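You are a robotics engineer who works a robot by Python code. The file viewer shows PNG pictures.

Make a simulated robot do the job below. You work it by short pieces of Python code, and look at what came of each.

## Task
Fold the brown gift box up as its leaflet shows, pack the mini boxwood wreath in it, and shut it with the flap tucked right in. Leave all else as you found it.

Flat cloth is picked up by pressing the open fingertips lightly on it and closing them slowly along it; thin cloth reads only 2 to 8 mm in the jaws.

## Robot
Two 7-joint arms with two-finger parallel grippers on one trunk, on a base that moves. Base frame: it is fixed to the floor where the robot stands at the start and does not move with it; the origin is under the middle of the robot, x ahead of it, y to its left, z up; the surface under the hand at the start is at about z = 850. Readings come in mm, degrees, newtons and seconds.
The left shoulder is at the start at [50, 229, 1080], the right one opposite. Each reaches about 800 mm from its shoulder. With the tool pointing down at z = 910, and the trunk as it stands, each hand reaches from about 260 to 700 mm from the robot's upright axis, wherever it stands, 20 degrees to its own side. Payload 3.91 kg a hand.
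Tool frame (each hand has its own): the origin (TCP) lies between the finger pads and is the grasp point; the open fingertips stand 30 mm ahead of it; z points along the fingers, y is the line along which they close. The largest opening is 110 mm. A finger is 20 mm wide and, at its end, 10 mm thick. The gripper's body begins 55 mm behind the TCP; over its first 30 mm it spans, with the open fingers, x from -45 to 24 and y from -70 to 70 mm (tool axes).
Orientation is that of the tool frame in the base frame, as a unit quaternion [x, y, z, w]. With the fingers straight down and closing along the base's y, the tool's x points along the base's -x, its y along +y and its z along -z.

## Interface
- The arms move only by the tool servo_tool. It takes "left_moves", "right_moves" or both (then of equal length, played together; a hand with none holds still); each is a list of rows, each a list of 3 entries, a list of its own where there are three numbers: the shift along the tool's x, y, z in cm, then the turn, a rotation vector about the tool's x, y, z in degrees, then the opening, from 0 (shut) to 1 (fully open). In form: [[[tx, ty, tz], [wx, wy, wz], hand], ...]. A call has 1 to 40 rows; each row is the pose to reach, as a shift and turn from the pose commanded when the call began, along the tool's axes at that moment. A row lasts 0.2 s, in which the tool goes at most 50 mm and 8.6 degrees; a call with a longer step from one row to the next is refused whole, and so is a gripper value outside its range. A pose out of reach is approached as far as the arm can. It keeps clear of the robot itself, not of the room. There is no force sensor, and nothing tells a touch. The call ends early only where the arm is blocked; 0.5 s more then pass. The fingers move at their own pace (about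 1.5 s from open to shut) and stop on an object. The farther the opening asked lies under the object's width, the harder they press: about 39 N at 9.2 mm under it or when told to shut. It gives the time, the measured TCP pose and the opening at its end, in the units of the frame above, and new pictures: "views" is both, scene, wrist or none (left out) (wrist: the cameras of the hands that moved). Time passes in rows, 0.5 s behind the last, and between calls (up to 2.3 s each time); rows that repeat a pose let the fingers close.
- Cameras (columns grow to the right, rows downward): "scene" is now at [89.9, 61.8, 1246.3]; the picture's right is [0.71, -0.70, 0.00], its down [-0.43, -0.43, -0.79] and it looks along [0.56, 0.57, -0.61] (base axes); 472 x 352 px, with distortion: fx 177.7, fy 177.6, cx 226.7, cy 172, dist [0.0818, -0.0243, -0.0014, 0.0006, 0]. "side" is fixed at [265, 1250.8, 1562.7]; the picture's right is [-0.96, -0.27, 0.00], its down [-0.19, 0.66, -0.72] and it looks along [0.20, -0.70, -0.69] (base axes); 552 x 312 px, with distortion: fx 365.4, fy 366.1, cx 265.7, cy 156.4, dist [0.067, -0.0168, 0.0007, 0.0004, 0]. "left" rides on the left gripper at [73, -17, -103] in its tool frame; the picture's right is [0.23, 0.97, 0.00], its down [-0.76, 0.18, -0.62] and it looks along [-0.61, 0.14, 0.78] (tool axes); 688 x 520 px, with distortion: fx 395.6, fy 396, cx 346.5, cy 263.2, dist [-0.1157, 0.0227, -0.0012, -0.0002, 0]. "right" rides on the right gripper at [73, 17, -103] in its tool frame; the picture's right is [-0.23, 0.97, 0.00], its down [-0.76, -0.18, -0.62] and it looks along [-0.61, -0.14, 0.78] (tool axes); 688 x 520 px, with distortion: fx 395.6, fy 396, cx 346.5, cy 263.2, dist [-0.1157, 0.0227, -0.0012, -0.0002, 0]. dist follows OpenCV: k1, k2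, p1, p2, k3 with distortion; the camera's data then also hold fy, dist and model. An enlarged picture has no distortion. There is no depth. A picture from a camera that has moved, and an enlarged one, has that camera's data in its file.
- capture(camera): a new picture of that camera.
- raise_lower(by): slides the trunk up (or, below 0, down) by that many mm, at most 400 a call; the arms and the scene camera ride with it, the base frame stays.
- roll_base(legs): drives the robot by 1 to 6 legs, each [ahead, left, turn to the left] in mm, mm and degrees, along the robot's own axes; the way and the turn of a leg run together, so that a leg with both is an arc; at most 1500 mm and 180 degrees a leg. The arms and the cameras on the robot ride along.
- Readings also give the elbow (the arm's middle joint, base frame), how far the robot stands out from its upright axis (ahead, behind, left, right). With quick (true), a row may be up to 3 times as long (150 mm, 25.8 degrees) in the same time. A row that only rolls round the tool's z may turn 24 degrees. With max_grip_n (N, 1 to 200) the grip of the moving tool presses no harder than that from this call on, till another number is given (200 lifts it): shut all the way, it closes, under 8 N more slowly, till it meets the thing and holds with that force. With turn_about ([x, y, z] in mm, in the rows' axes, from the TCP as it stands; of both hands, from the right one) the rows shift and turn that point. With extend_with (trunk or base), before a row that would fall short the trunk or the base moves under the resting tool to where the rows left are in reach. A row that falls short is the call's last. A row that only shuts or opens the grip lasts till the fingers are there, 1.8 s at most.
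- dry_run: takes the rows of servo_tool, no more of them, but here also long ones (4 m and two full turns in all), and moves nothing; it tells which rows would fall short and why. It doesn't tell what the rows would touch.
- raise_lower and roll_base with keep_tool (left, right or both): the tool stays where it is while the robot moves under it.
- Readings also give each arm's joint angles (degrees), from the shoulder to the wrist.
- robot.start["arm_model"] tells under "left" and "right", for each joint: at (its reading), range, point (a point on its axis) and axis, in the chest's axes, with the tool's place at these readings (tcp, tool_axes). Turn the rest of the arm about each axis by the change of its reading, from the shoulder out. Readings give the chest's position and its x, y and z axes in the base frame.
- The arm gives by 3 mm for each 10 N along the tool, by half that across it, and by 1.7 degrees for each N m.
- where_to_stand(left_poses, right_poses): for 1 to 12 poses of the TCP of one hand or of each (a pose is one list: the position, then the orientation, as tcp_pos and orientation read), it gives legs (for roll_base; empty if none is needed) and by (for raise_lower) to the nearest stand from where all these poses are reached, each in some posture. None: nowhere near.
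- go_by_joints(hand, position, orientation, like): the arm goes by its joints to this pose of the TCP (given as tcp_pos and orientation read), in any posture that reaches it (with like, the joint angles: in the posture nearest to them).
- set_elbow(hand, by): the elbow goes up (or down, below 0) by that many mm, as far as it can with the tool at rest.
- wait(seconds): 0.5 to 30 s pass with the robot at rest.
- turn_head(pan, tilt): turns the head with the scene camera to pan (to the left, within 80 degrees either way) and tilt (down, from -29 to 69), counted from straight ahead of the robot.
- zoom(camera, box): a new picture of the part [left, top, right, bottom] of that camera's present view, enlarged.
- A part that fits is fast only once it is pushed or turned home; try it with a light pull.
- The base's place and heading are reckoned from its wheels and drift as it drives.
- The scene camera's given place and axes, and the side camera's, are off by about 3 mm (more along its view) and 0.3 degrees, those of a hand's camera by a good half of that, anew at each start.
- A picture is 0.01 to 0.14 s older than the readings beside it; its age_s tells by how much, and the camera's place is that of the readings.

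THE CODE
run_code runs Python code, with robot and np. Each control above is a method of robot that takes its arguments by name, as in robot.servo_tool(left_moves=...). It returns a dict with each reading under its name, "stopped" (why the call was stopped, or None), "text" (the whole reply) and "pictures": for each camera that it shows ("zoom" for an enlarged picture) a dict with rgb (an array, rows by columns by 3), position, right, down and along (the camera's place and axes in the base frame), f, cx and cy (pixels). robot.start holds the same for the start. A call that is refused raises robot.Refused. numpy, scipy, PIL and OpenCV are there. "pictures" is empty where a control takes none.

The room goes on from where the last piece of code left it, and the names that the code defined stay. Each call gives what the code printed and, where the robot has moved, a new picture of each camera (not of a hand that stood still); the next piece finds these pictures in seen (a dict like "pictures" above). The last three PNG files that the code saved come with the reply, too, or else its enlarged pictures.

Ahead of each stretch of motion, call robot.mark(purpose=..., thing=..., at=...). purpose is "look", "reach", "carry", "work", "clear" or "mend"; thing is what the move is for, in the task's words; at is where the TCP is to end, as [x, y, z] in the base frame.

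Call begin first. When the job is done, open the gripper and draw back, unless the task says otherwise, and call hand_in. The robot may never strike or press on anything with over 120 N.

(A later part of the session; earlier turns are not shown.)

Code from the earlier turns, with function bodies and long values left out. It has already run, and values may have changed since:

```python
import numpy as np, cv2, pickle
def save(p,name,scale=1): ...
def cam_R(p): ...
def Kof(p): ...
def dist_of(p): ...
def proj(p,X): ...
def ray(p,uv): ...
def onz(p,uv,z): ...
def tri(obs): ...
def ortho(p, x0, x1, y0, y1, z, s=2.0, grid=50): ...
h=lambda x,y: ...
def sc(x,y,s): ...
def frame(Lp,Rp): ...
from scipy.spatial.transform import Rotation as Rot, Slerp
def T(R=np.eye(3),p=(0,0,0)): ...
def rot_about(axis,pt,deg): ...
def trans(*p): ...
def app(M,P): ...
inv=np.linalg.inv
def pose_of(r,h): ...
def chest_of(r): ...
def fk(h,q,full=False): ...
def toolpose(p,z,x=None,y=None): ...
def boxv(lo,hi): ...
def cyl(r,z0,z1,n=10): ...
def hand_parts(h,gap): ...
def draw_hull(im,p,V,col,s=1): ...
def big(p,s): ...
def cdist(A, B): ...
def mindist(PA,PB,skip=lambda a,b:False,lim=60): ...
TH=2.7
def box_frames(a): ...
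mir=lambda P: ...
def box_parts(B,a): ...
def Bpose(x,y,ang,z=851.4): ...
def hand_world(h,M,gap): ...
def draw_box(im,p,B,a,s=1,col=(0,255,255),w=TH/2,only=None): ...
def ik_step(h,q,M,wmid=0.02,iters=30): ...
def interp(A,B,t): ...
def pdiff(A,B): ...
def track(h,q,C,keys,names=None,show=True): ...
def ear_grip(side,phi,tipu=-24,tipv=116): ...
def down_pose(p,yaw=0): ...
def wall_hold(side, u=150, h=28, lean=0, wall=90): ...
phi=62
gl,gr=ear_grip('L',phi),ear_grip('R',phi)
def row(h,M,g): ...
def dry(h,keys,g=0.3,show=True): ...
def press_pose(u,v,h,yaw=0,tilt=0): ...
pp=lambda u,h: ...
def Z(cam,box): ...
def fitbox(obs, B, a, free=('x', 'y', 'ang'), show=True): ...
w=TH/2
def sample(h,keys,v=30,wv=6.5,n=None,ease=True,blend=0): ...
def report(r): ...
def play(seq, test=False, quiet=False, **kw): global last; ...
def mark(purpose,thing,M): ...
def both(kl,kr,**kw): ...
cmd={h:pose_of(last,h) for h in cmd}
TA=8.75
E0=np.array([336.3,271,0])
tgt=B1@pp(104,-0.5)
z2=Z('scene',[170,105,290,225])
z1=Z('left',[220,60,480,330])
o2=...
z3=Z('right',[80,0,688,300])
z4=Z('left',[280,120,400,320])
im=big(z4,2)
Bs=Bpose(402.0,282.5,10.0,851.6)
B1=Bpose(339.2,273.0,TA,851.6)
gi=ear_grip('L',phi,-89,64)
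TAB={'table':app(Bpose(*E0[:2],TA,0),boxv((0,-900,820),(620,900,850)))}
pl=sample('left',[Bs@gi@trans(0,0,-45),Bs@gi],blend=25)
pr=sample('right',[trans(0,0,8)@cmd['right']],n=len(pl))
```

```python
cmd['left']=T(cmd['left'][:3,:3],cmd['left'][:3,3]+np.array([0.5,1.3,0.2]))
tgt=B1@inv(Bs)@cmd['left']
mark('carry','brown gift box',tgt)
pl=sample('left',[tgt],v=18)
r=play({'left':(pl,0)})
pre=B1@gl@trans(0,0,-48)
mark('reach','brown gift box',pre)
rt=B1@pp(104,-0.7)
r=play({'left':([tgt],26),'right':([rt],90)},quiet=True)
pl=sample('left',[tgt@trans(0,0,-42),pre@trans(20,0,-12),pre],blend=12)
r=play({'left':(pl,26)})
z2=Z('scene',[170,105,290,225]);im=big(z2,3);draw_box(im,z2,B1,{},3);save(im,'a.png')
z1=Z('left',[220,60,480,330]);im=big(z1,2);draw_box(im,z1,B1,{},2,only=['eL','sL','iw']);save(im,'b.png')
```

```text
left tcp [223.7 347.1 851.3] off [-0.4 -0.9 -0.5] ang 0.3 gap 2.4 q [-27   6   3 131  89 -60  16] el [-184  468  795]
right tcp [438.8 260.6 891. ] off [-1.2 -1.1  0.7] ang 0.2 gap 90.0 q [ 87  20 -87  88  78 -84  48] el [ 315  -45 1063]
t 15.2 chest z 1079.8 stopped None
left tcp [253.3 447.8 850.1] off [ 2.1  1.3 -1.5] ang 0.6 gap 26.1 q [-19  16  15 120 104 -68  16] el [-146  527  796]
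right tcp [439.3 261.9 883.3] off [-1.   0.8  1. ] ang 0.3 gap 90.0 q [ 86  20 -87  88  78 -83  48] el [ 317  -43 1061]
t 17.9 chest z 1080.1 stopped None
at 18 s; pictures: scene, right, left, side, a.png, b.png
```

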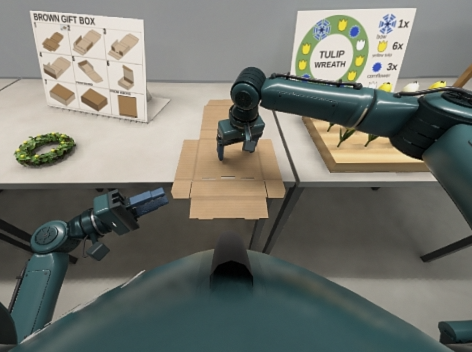

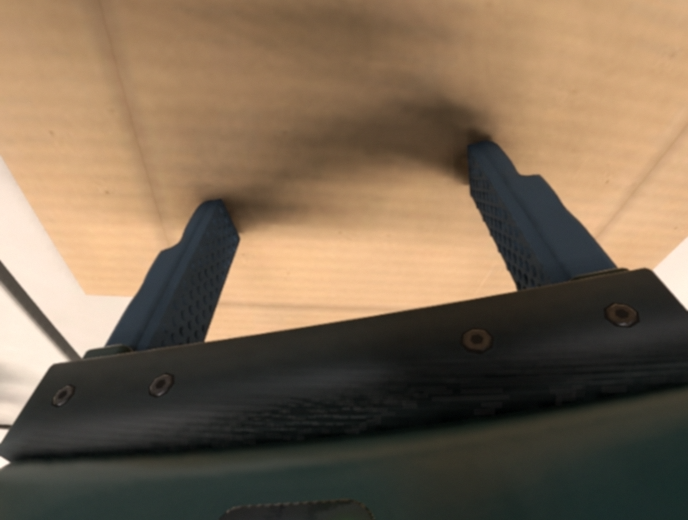

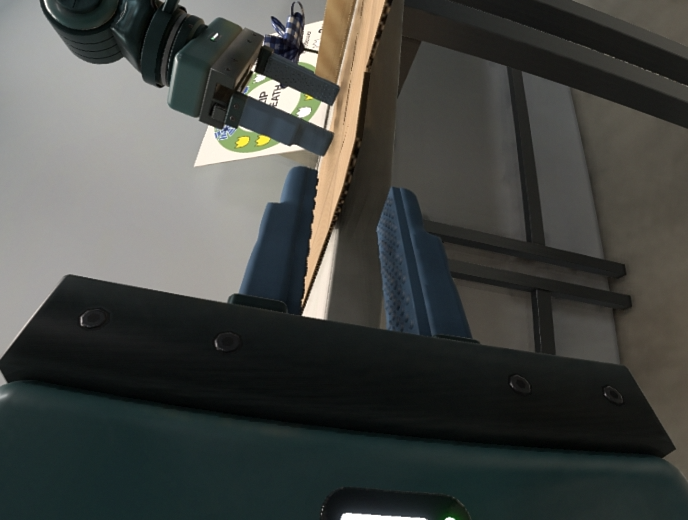

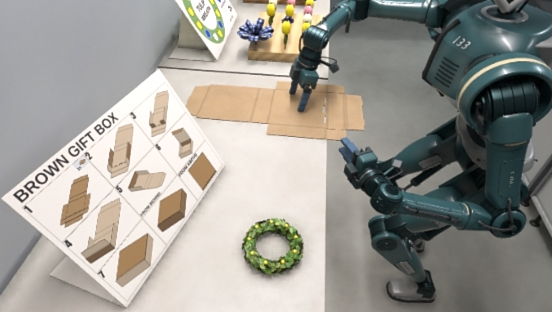

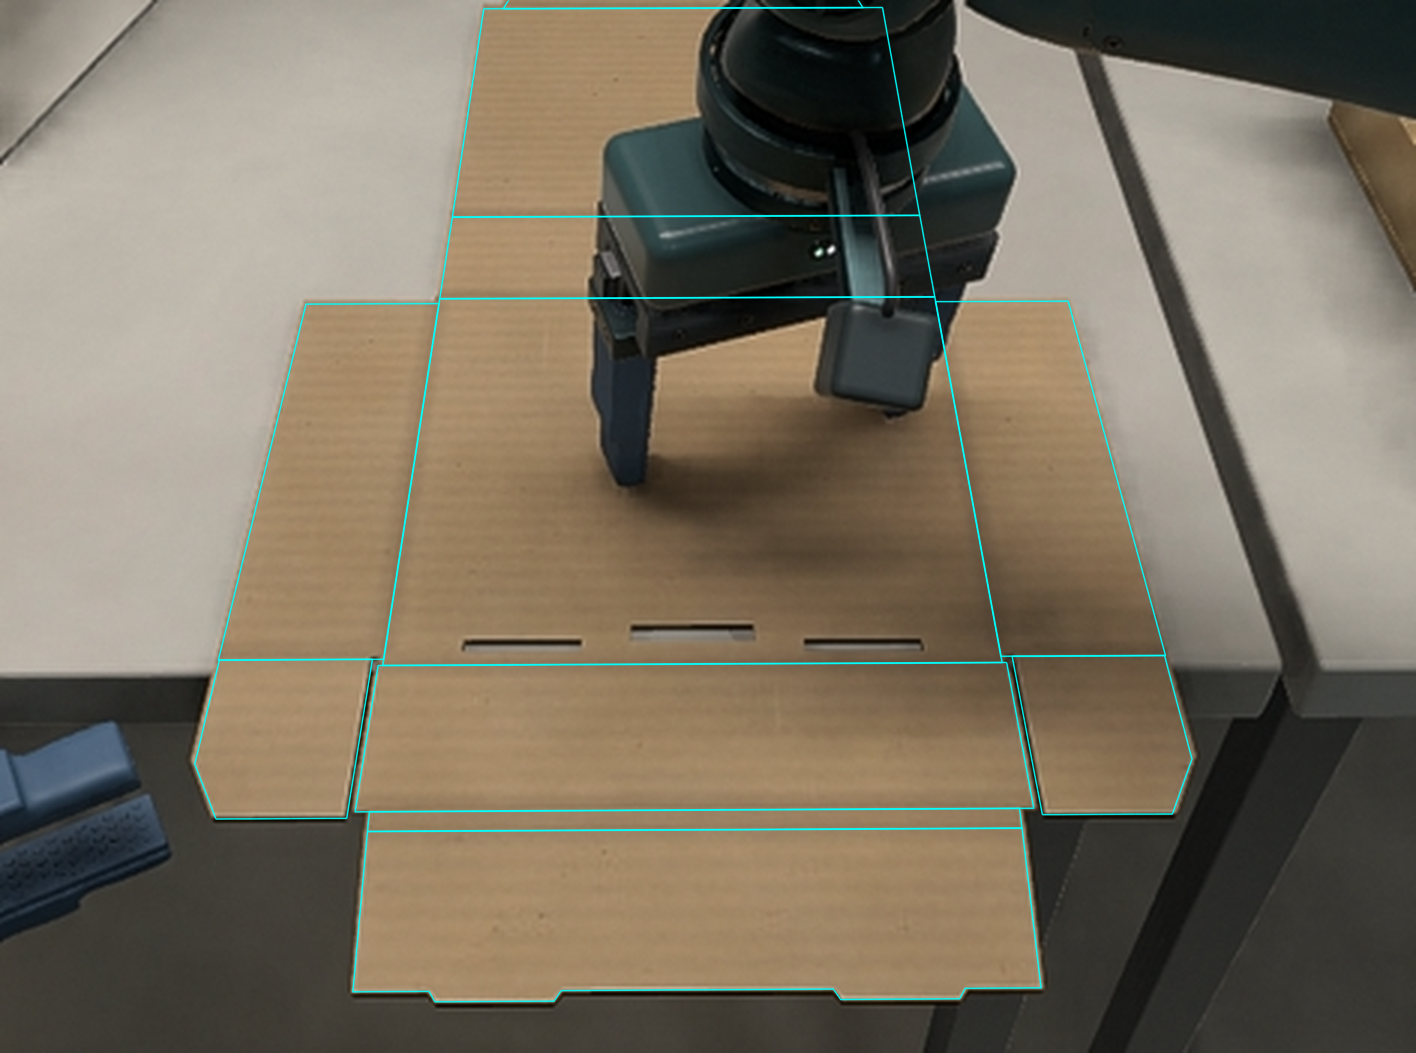

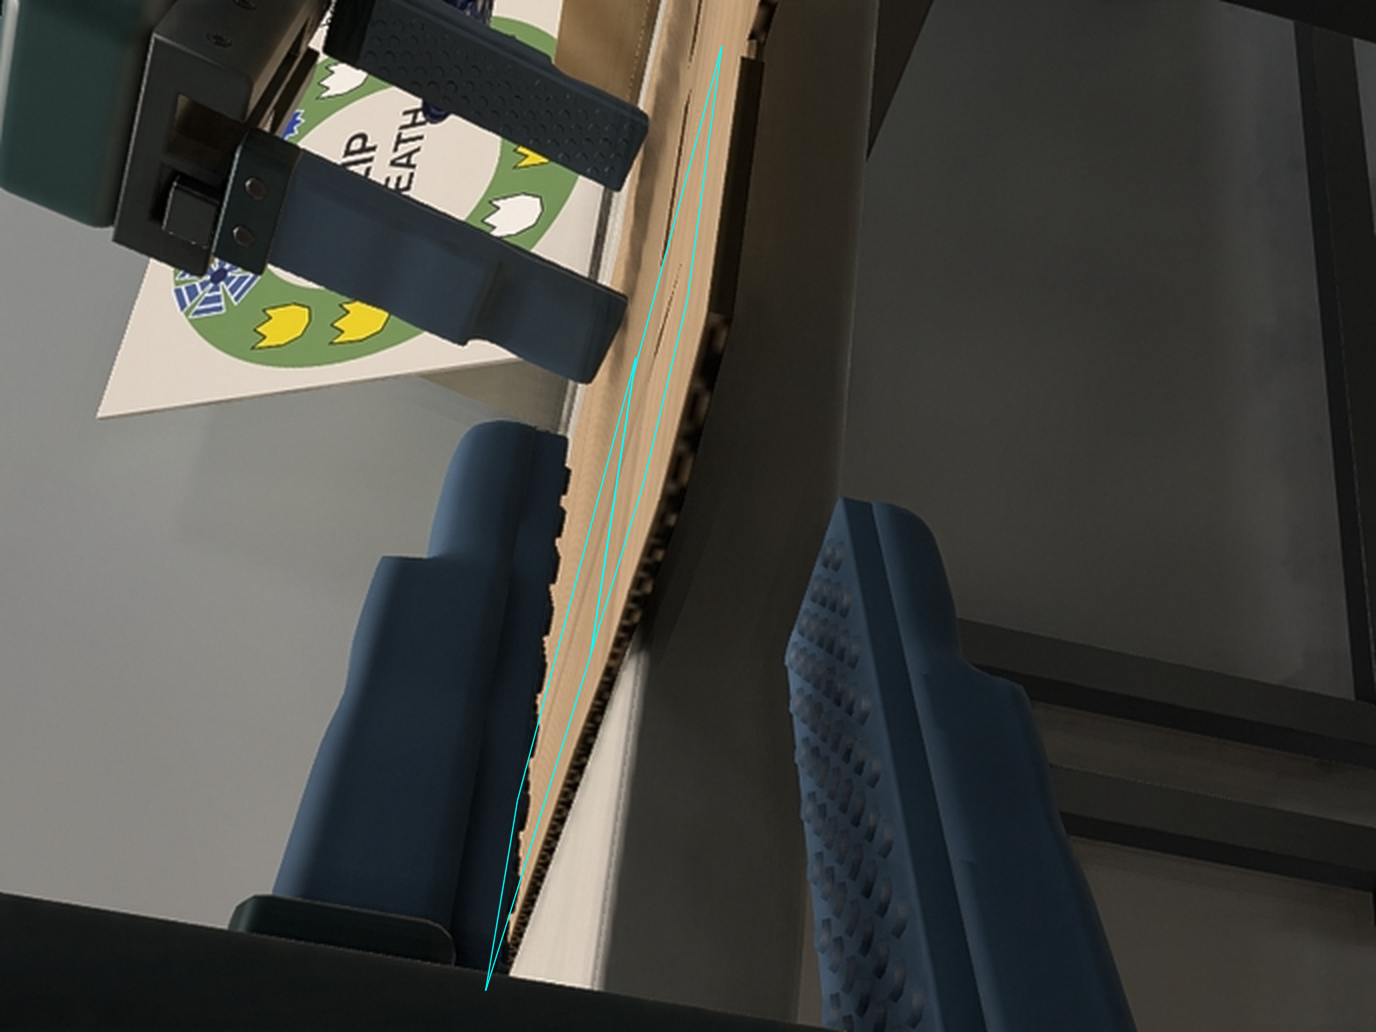

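```python
B1=Bpose(339.2,273.0,TA,851.2)
g0=B1@gl
mark('reach','brown gift box',g0)
pl=sample('left',[g0],v=20)
r=play({'left':(pl+[g0],[26]*(len(pl)-2)+[20,12,0])})
def arc(B,key,G,a0,a1,step=6):
    # hand rides on a panel while the crease angles go from a0 to a1
    ks=set(a0)|set(a1);m=max(abs(a1.get(k,a0.get(k,0))-a0.get(k,0)) for k in ks);n=max(1,int(np.ceil(m/step)))
    return [B@box_frames({k:a0.get(k,0)+(a1.get(k,a0.get(k,0))-a0.get(k,0))*t for k in ks})[key]@G for t in np.linspace(0,1,n+1)[1:]]
if 1<r['left_finger_gap']<4:
    pl=sample('left',arc(B1,'eL',gl,dict(sL=0),dict(sL=116),3))
    if play({'left':(pl,0)},test=True):
        mark('work','brown gift box',pl[-1])
        r=play({'left':(pl,0)})
z2=Z('scene',[170,105,290,225]);im=big(z2,3);draw_box(im,z2,B1,dict(sL=116),3);save(im,'a.png')
z4=Z('side',[245,70,375,150]);save(z4,'b.png',2.5)
```

```text
left tcp [279.7 407.6 852.3] off [-0.2 -0.4  1.1] ang 0.3 gap 2.4 q [-15  13   8 120  96 -62  19] el [-123  512  783]
right tcp [439.3 261.9 883.3] off [-1.   0.8  1. ] ang 0.3 gap 90.0 q [ 86  20 -87  88  78 -83  48] el [ 317  -43 1061]
t 19.5 chest z 1080.1 stopped None
dry: 20 rows; every row is in reach
left tcp [289.9 341.4 892.8] off [-0.2 -0.5 -0.2] ang 0.5 gap 2.1 q [  88   15  -97  121   63 -115   96] el [ 234  556 1074]
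right tcp [439.5 261.7 883.3] off [-0.8  0.6  1. ] ang 0.3 gap 90.0 q [ 86  20 -88  88  77 -83  48] el [ 316  -44 1066]
t 24.0 chest z 1086.6 stopped None
at 24 s; pictures: scene, left, side, a.png, b.png
```

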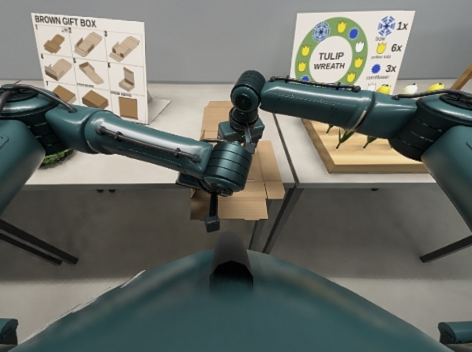

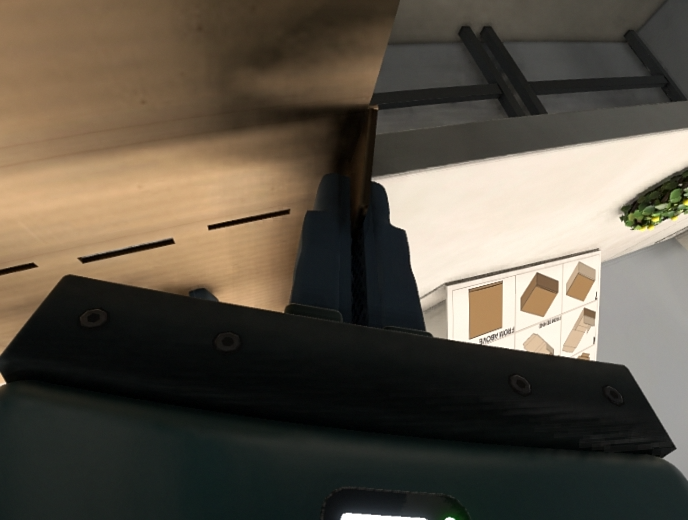

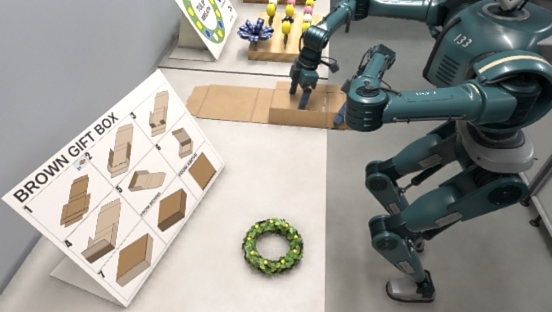

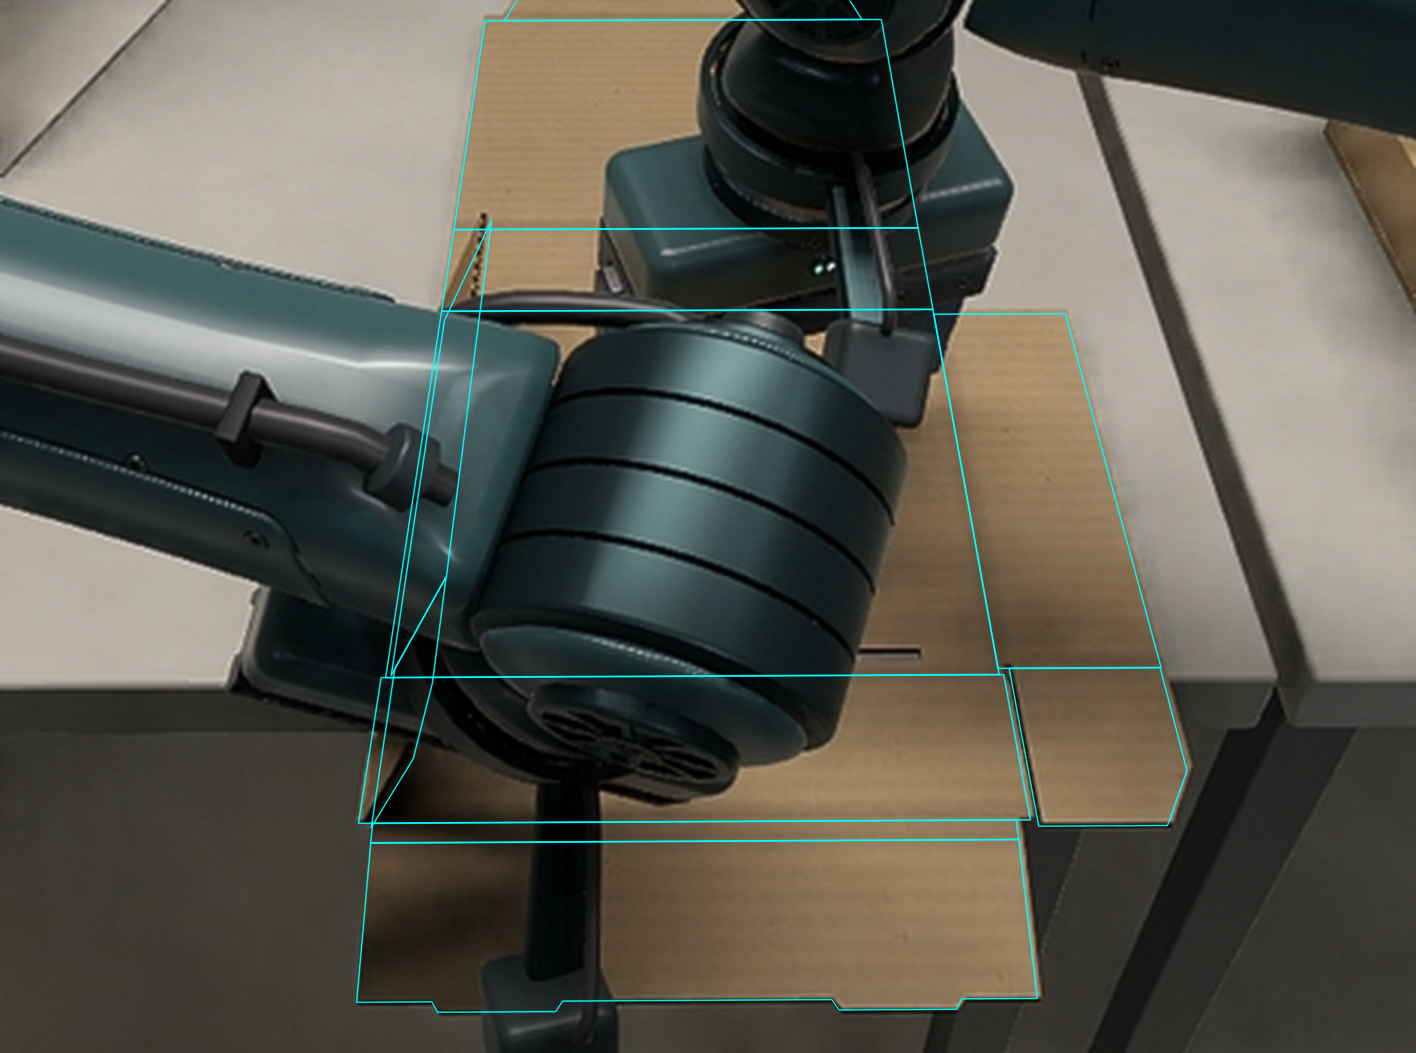

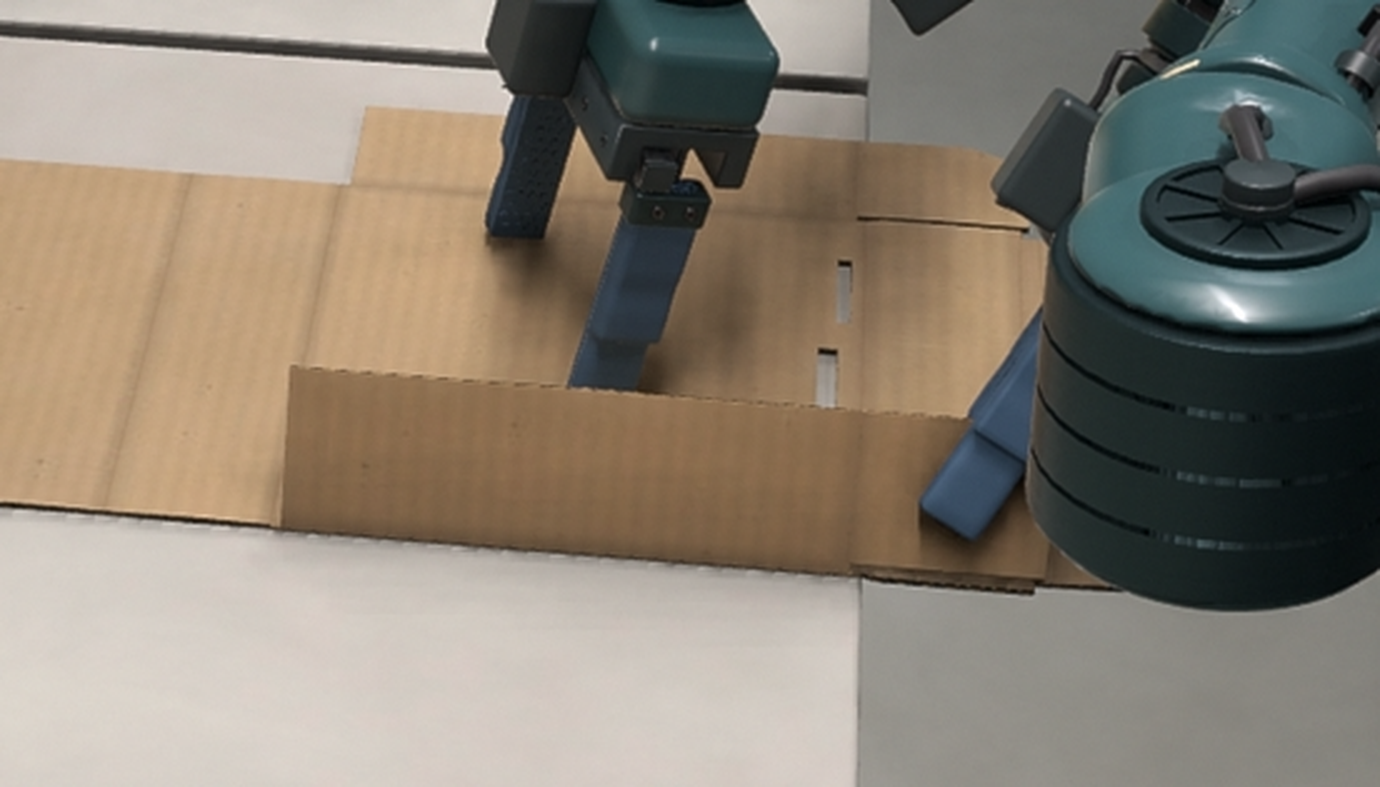

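```python
pl=sample('left',arc(B1,'eL',gl,dict(sL=116),dict(sL=90),3),wv=5)
mark('clear','brown gift box',pl[-1])
r=play({'left':(pl,[20,34]+[44]*(len(pl)-2))})
z2=Z('scene',[170,105,290,225]);im=big(z2,3);draw_box(im,z2,B1,dict(sL=90),3);save(im,'a.png')
z1=Z('left',[220,60,480,330]);im=big(z1,2);draw_box(im,z1,B1,dict(sL=90),2,only=['eL','sL','fw','base']);save(im,'b.png')
```

```text
left tcp [286.3 362.4 896.7] off [-0.7  0.3 -1. ] ang 0.2 gap 44.5 q [ 92  35 -98 134  59 -89 101] el [ 182  646 1096]
right tcp [439.3 261.5 883.3] off [-1.   0.4  1. ] ang 0.2 gap 89.9 q [ 86  20 -88  88  77 -83  48] el [ 318  -46 1068]
t 25.9 chest z 1090.0 stopped None
at 26 s; pictures: scene, left, side, a.png, b.png
```

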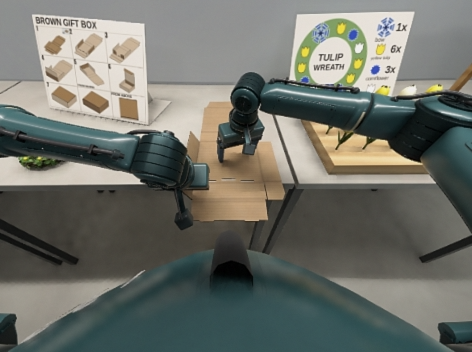

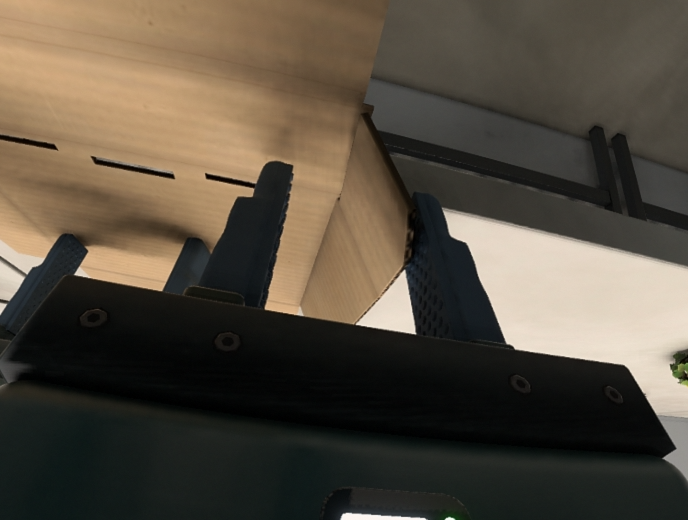

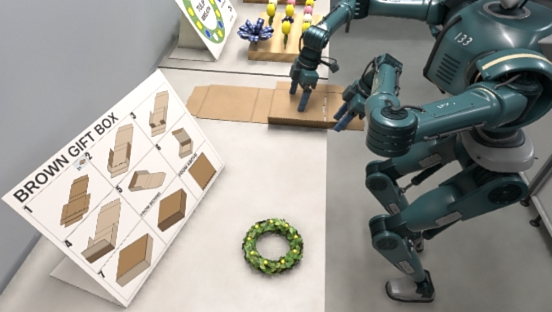

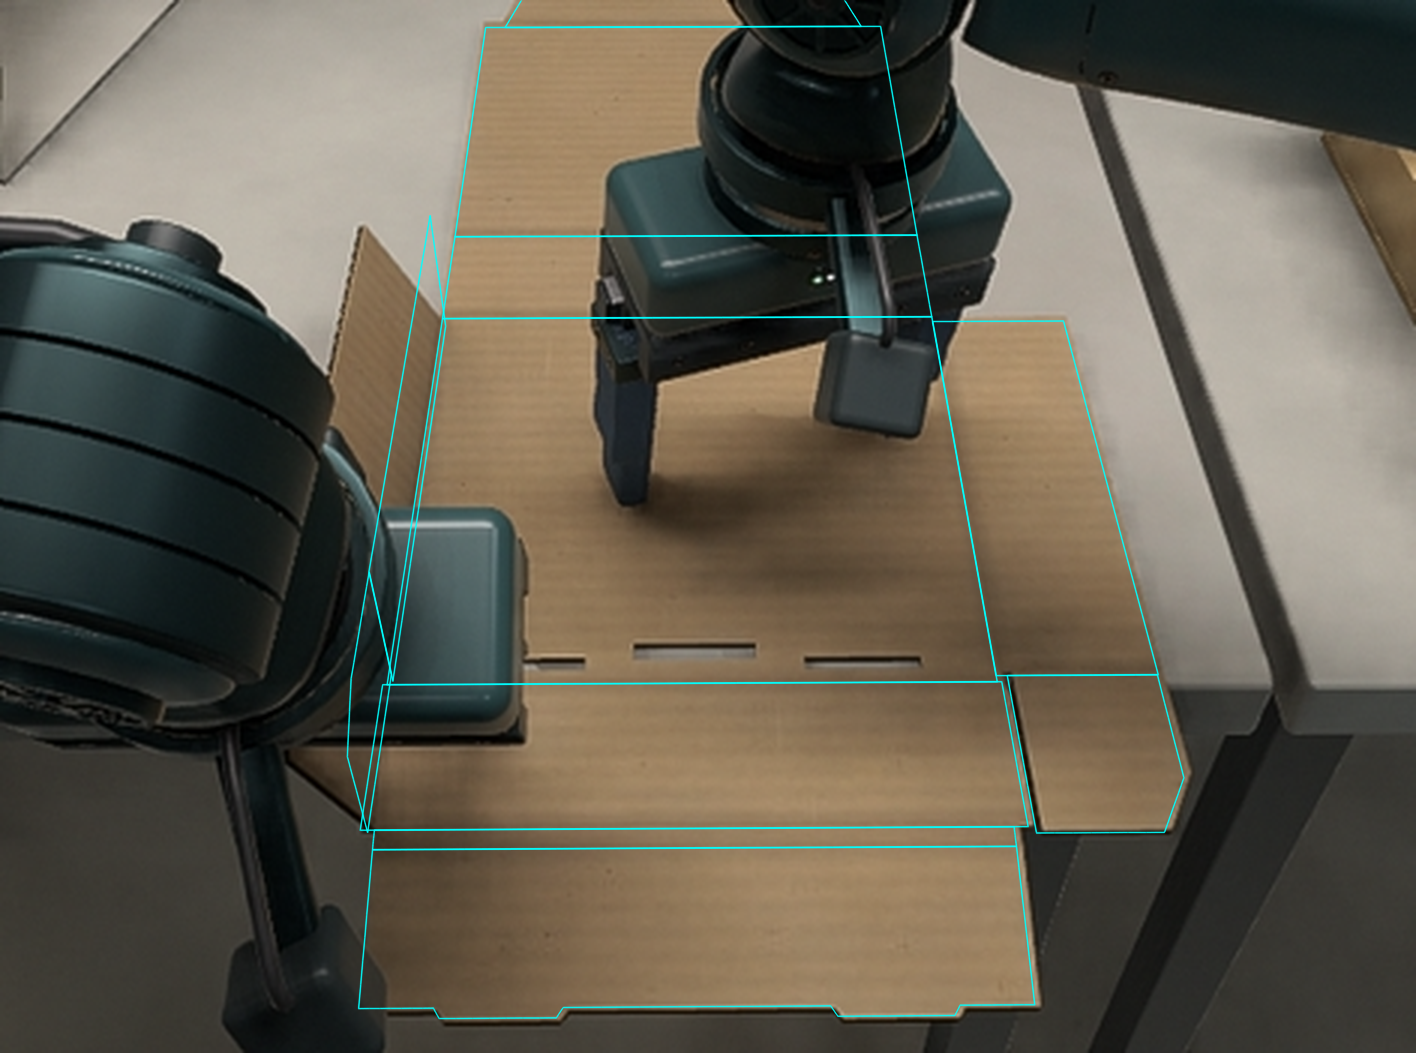

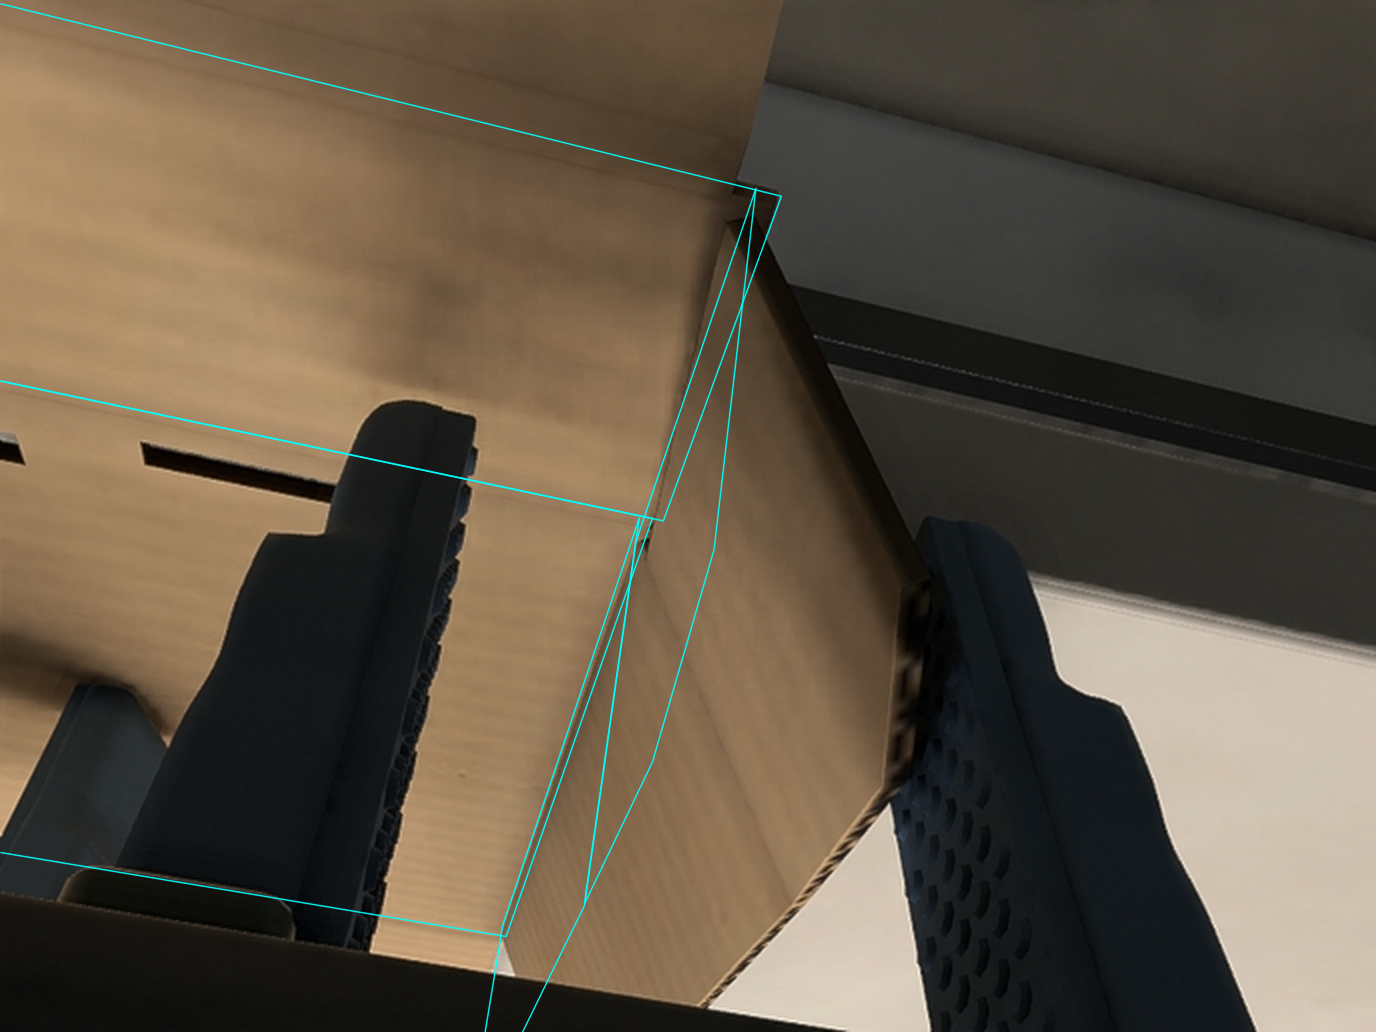

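```python
Bm,am=fitbox([(z2,sc(364,227,3),'sL',(180,147.3,w))],B1,dict(sL=70),('sL',))
mark('look','brown gift box',cmd['left'])
r=play({'left':([cmd['left']],90)})
z2=Z('scene',[170,105,290,225]);im=big(z2,3);draw_box(im,z2,B1,am,3);save(im,'a.png')
z1=Z('left',[260,60,560,330]);im=big(z1,2);draw_box(im,z1,B1,am,2,only=['eL','sL','fw','base']);save(im,'b.png')
```

```text
{'sL': 61.4} res mm [0.4]
left tcp [286.8 362.1 897.1] off [-0.2  0.  -0.6] ang 0.3 gap 89.8 q [ 92  35 -98 134  59 -89 101] el [ 182  646 1096]
right tcp [439.3 261.4 883.3] off [-1.   0.3  1. ] ang 0.2 gap 89.9 q [ 86  20 -88  88  77 -83  48] el [ 317  -44 1069]
t 26.9 chest z 1090.0 stopped None
at 27 s; pictures: scene, left, side, a.png, b.png
```

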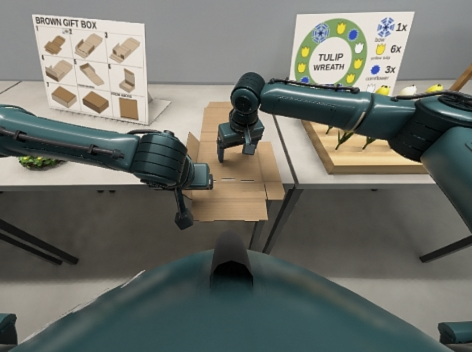

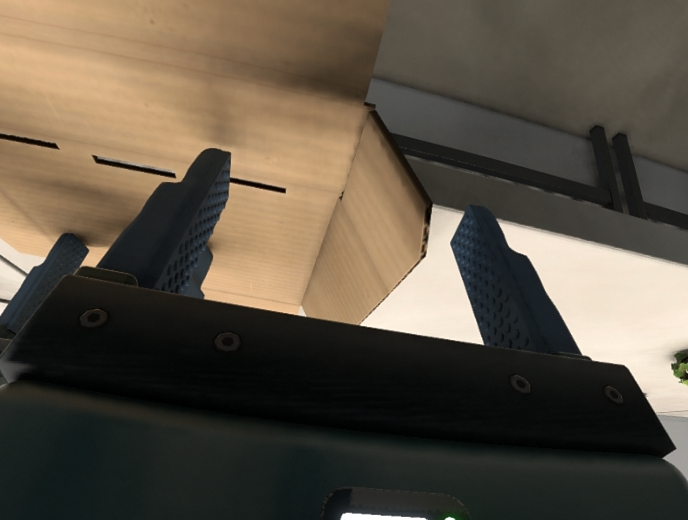

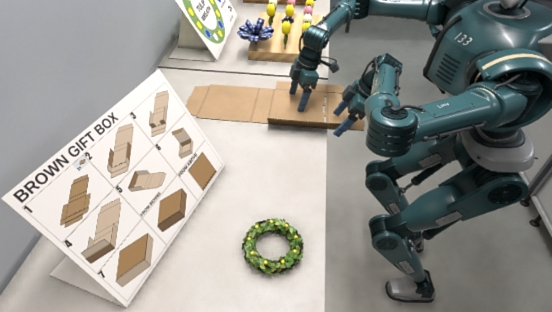

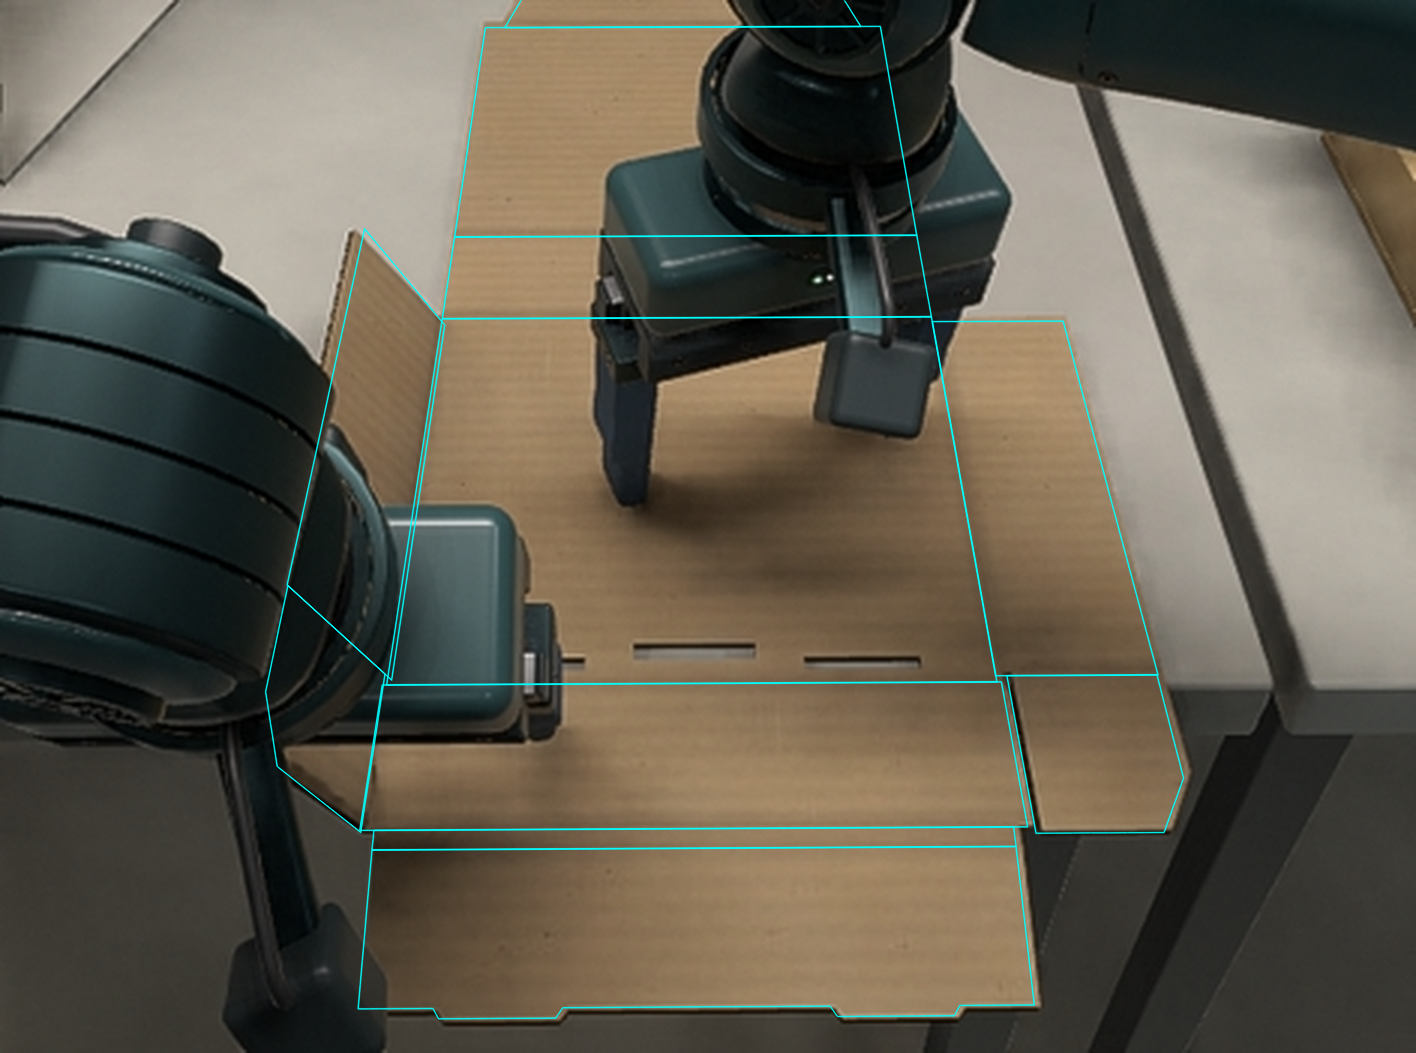

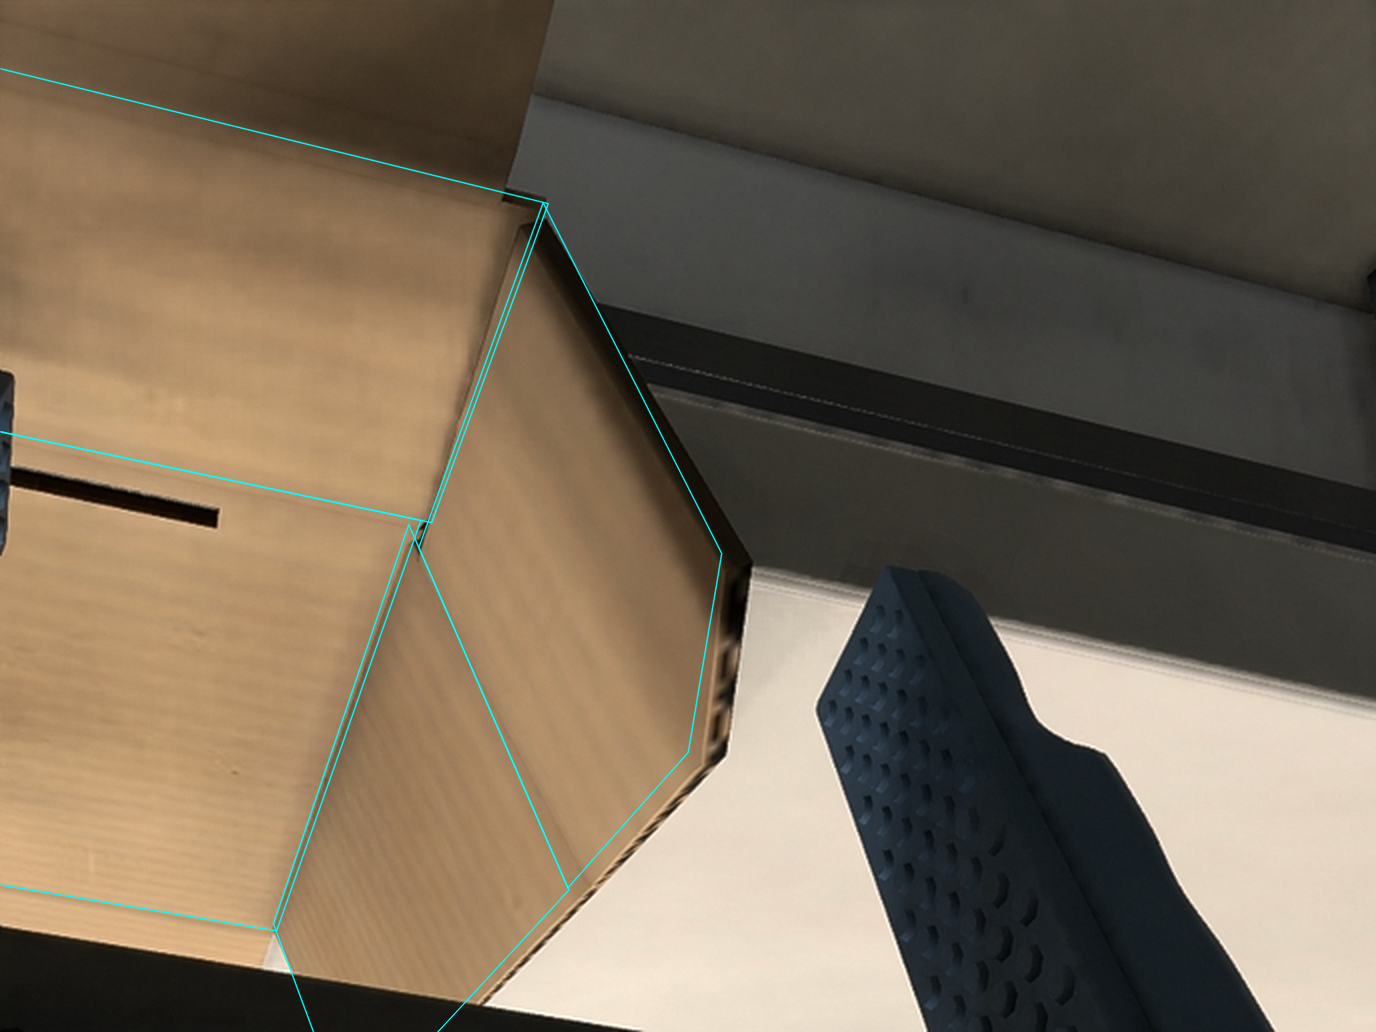

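```python
fitbox([(z2,sc(355,231,3),'sL',(180,147.3,w))],B1,dict(sL=70),('sL',))
TIP=np.r_[boxv((-10,-10,6),(10,10,26)),boxv((-10,-7,26),(10,7,30))]
def wall_push(side,th,u=24,r=40,lean=None,fwd=20):
    s=1 if side=='L' else -1
    if lean is None: lean=np.interp(th,[50,110,165],[34,26,10])
    R=Rot.from_euler('x',-s*lean,degrees=True).as_matrix()@Rot.from_euler('y',-fwd,degrees=True).as_matrix()@np.diag([-1.,1,-1])
    t=np.radians(th);e=np.array([0,s*np.cos(t),np.sin(t)]);n=np.array([0,s*np.sin(t),-np.cos(t)])  # n: outer normal
    V=TIP@R.T;i=np.argmin(V[8:]@n)+8
    c=np.array([u,s*96,0])+e*r+n*TH/2
    p=c-V[i];return T(R,p)
RH=hand_world('right',inv(B1)@cmd['right'],90)
for th in (50,60,80,100,120,140,150,160,168):
    M=wall_push('L',th);H=hand_world('left',M,0);bp=box_parts(np.eye(4),dict(sL=th))
    print(th,M[:3,3].round(),mindist(H,RH),mindist({k:v for k,v in H.items() if 'tip' not in k},bp),mindist({'s':bp['sL']},RH))
```

```text
{'sL': 57.1} res mm [0.7]
50 [  6. 140.  43.] (60, None, None) (np.float64(0.4), 'f-base', 'eL') (60, None, None)
60 [ 23. 140.  57.] (60, None, None) (np.float64(10.9), 'f-base', 'sL') (60, None, None)
80 [ 23. 126.  63.] (60, None, None) (np.float64(11.6), 'f-base', 'sL') (60, None, None)
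100 [ 23. 111.  64.] (60, None, None) (np.float64(13.2), 'f-base', 'sL') (np.float64(53.9), 's', 'f+base')
120 [23. 96. 62.] (np.float64(54.7), 'body', 'body') (np.float64(15.5), 'f-base', 'sL') (np.float64(36.9), 's', 'f+base')
140 [23. 82. 55.] (np.float64(33.9), 'body', 'body') (np.float64(18.0), 'f-base', 'sL') (np.float64(22.7), 's', 'f+base')
150 [23. 77. 50.] (np.float64(25.1), 'body', 'body') (np.float64(19.4), 'f-base', 'sL') (np.float64(17.8), 's', 'f+base')
160 [23. 72. 45.] (np.float64(18.3), 'body', 'body') (np.float64(20.8), 'f-base', 'sL') (np.float64(17.3), 's', 'f+base')
168 [23. 70. 40.] (np.float64(15.9), 'body', 'body') (np.float64(21.9), 'f-base', 'sL') (np.float64(15.9), 's', 'f+tip')
at 27 s; pictures: none, as the robot has not moved
```

```python
def off_n(side,th,d): 
    s=1 if side=='L' else -1;t=np.radians(th);return trans(0,s*np.sin(t)*d,-np.cos(t)*d)
k1=cmd['left']@trans(0,0,-46)
p57=wall_push('L',58,lean=34)
k2=B1@trans(0,14,30)@p57;k3=B1@trans(0,9,0)@p57
keys=[k1,k2,k3]
pa=sample('left',keys,v=20,blend=10)
cm=cmd['left'];cmd['left']=pa[-1]
pb=sample('left',[B1@wall_push('L',t) for t in range(64,151,2)],v=12)
cmd['left']=cm
g=[max(0,90-15*(i+1)) for i in range(len(pa))]+[0]*len(pb)
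bp=box_parts(B1,dict(sL=57))
print([mindist(hand_world('left',M,gg+12*(gg>0)),bp)[0] for M,gg in zip(pa,g)],g)
ok=play({'left':(pa+pb,g)},test=True)
```

```text
[np.float64(14.7), np.float64(7.2), np.float64(12.3), np.float64(11.5), np.float64(9.7), np.float64(10.8), np.float64(13.3), np.float64(17.8), np.float64(11.4), np.float64(1.3), np.float64(3.9)] [75, 60, 45, 30, 15, 0, 0, 0, 0, 0, 0, 0, 0, 0, 0, 0, 0, 0, 0, 0]
dry: 20 rows; every row is in reach
at 27 s; pictures: scene, side
```

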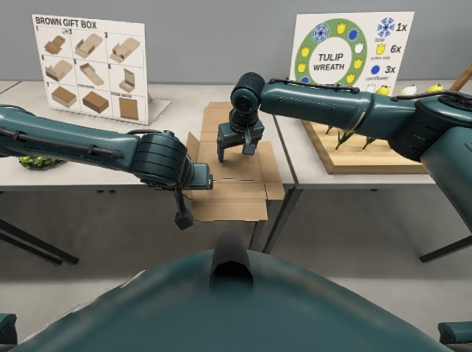

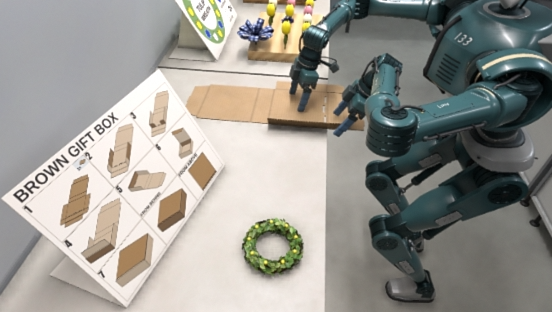

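```python
k2=B1@trans(0,24,30)@p57;k3=B1@trans(0,15,-1)@p57
pa=sample('left',[k1,k2,k3],v=22,blend=8)
cm=cmd['left'];cmd['left']=pa[-1]
pb=sample('left',[B1@wall_push('L',t) for t in range(64,151,2)],v=13)
cmd['left']=cm
g=[max(0,90-15*(i+1)) for i in range(len(pa))]+[0]*len(pb)
mark('work','brown gift box',pb[-1])
r=play({'left':(pa+pb,g)})
def look(B,a,extra=None,box=[170,105,290,225]):
    global zS,zD
    zS=Z('scene',box);im=big(zS,3);draw_box(im,zS,B,a,3);save(im,'a.png')
    zD=Z('side',[245,70,375,150]);save(zD,'b.png',2.5)
look(B1,dict(sL=150))
```

```text
left tcp [350.1 353.4 905.7] off [-0.3  1.1  4.4] ang 0.9 gap 0.0 q [ 90  40 -91 120  71 -71  86] el [ 166  668 1082]
right tcp [440.2 261.5 885. ] off [-0.1  0.4  2.7] ang 0.3 gap 89.9 q [ 86  20 -87  88  77 -83  48] el [ 319  -48 1067]
t 31.2 chest z 1083.5 stopped None
at 32 s; pictures: scene, left, side, a.png, b.png
```

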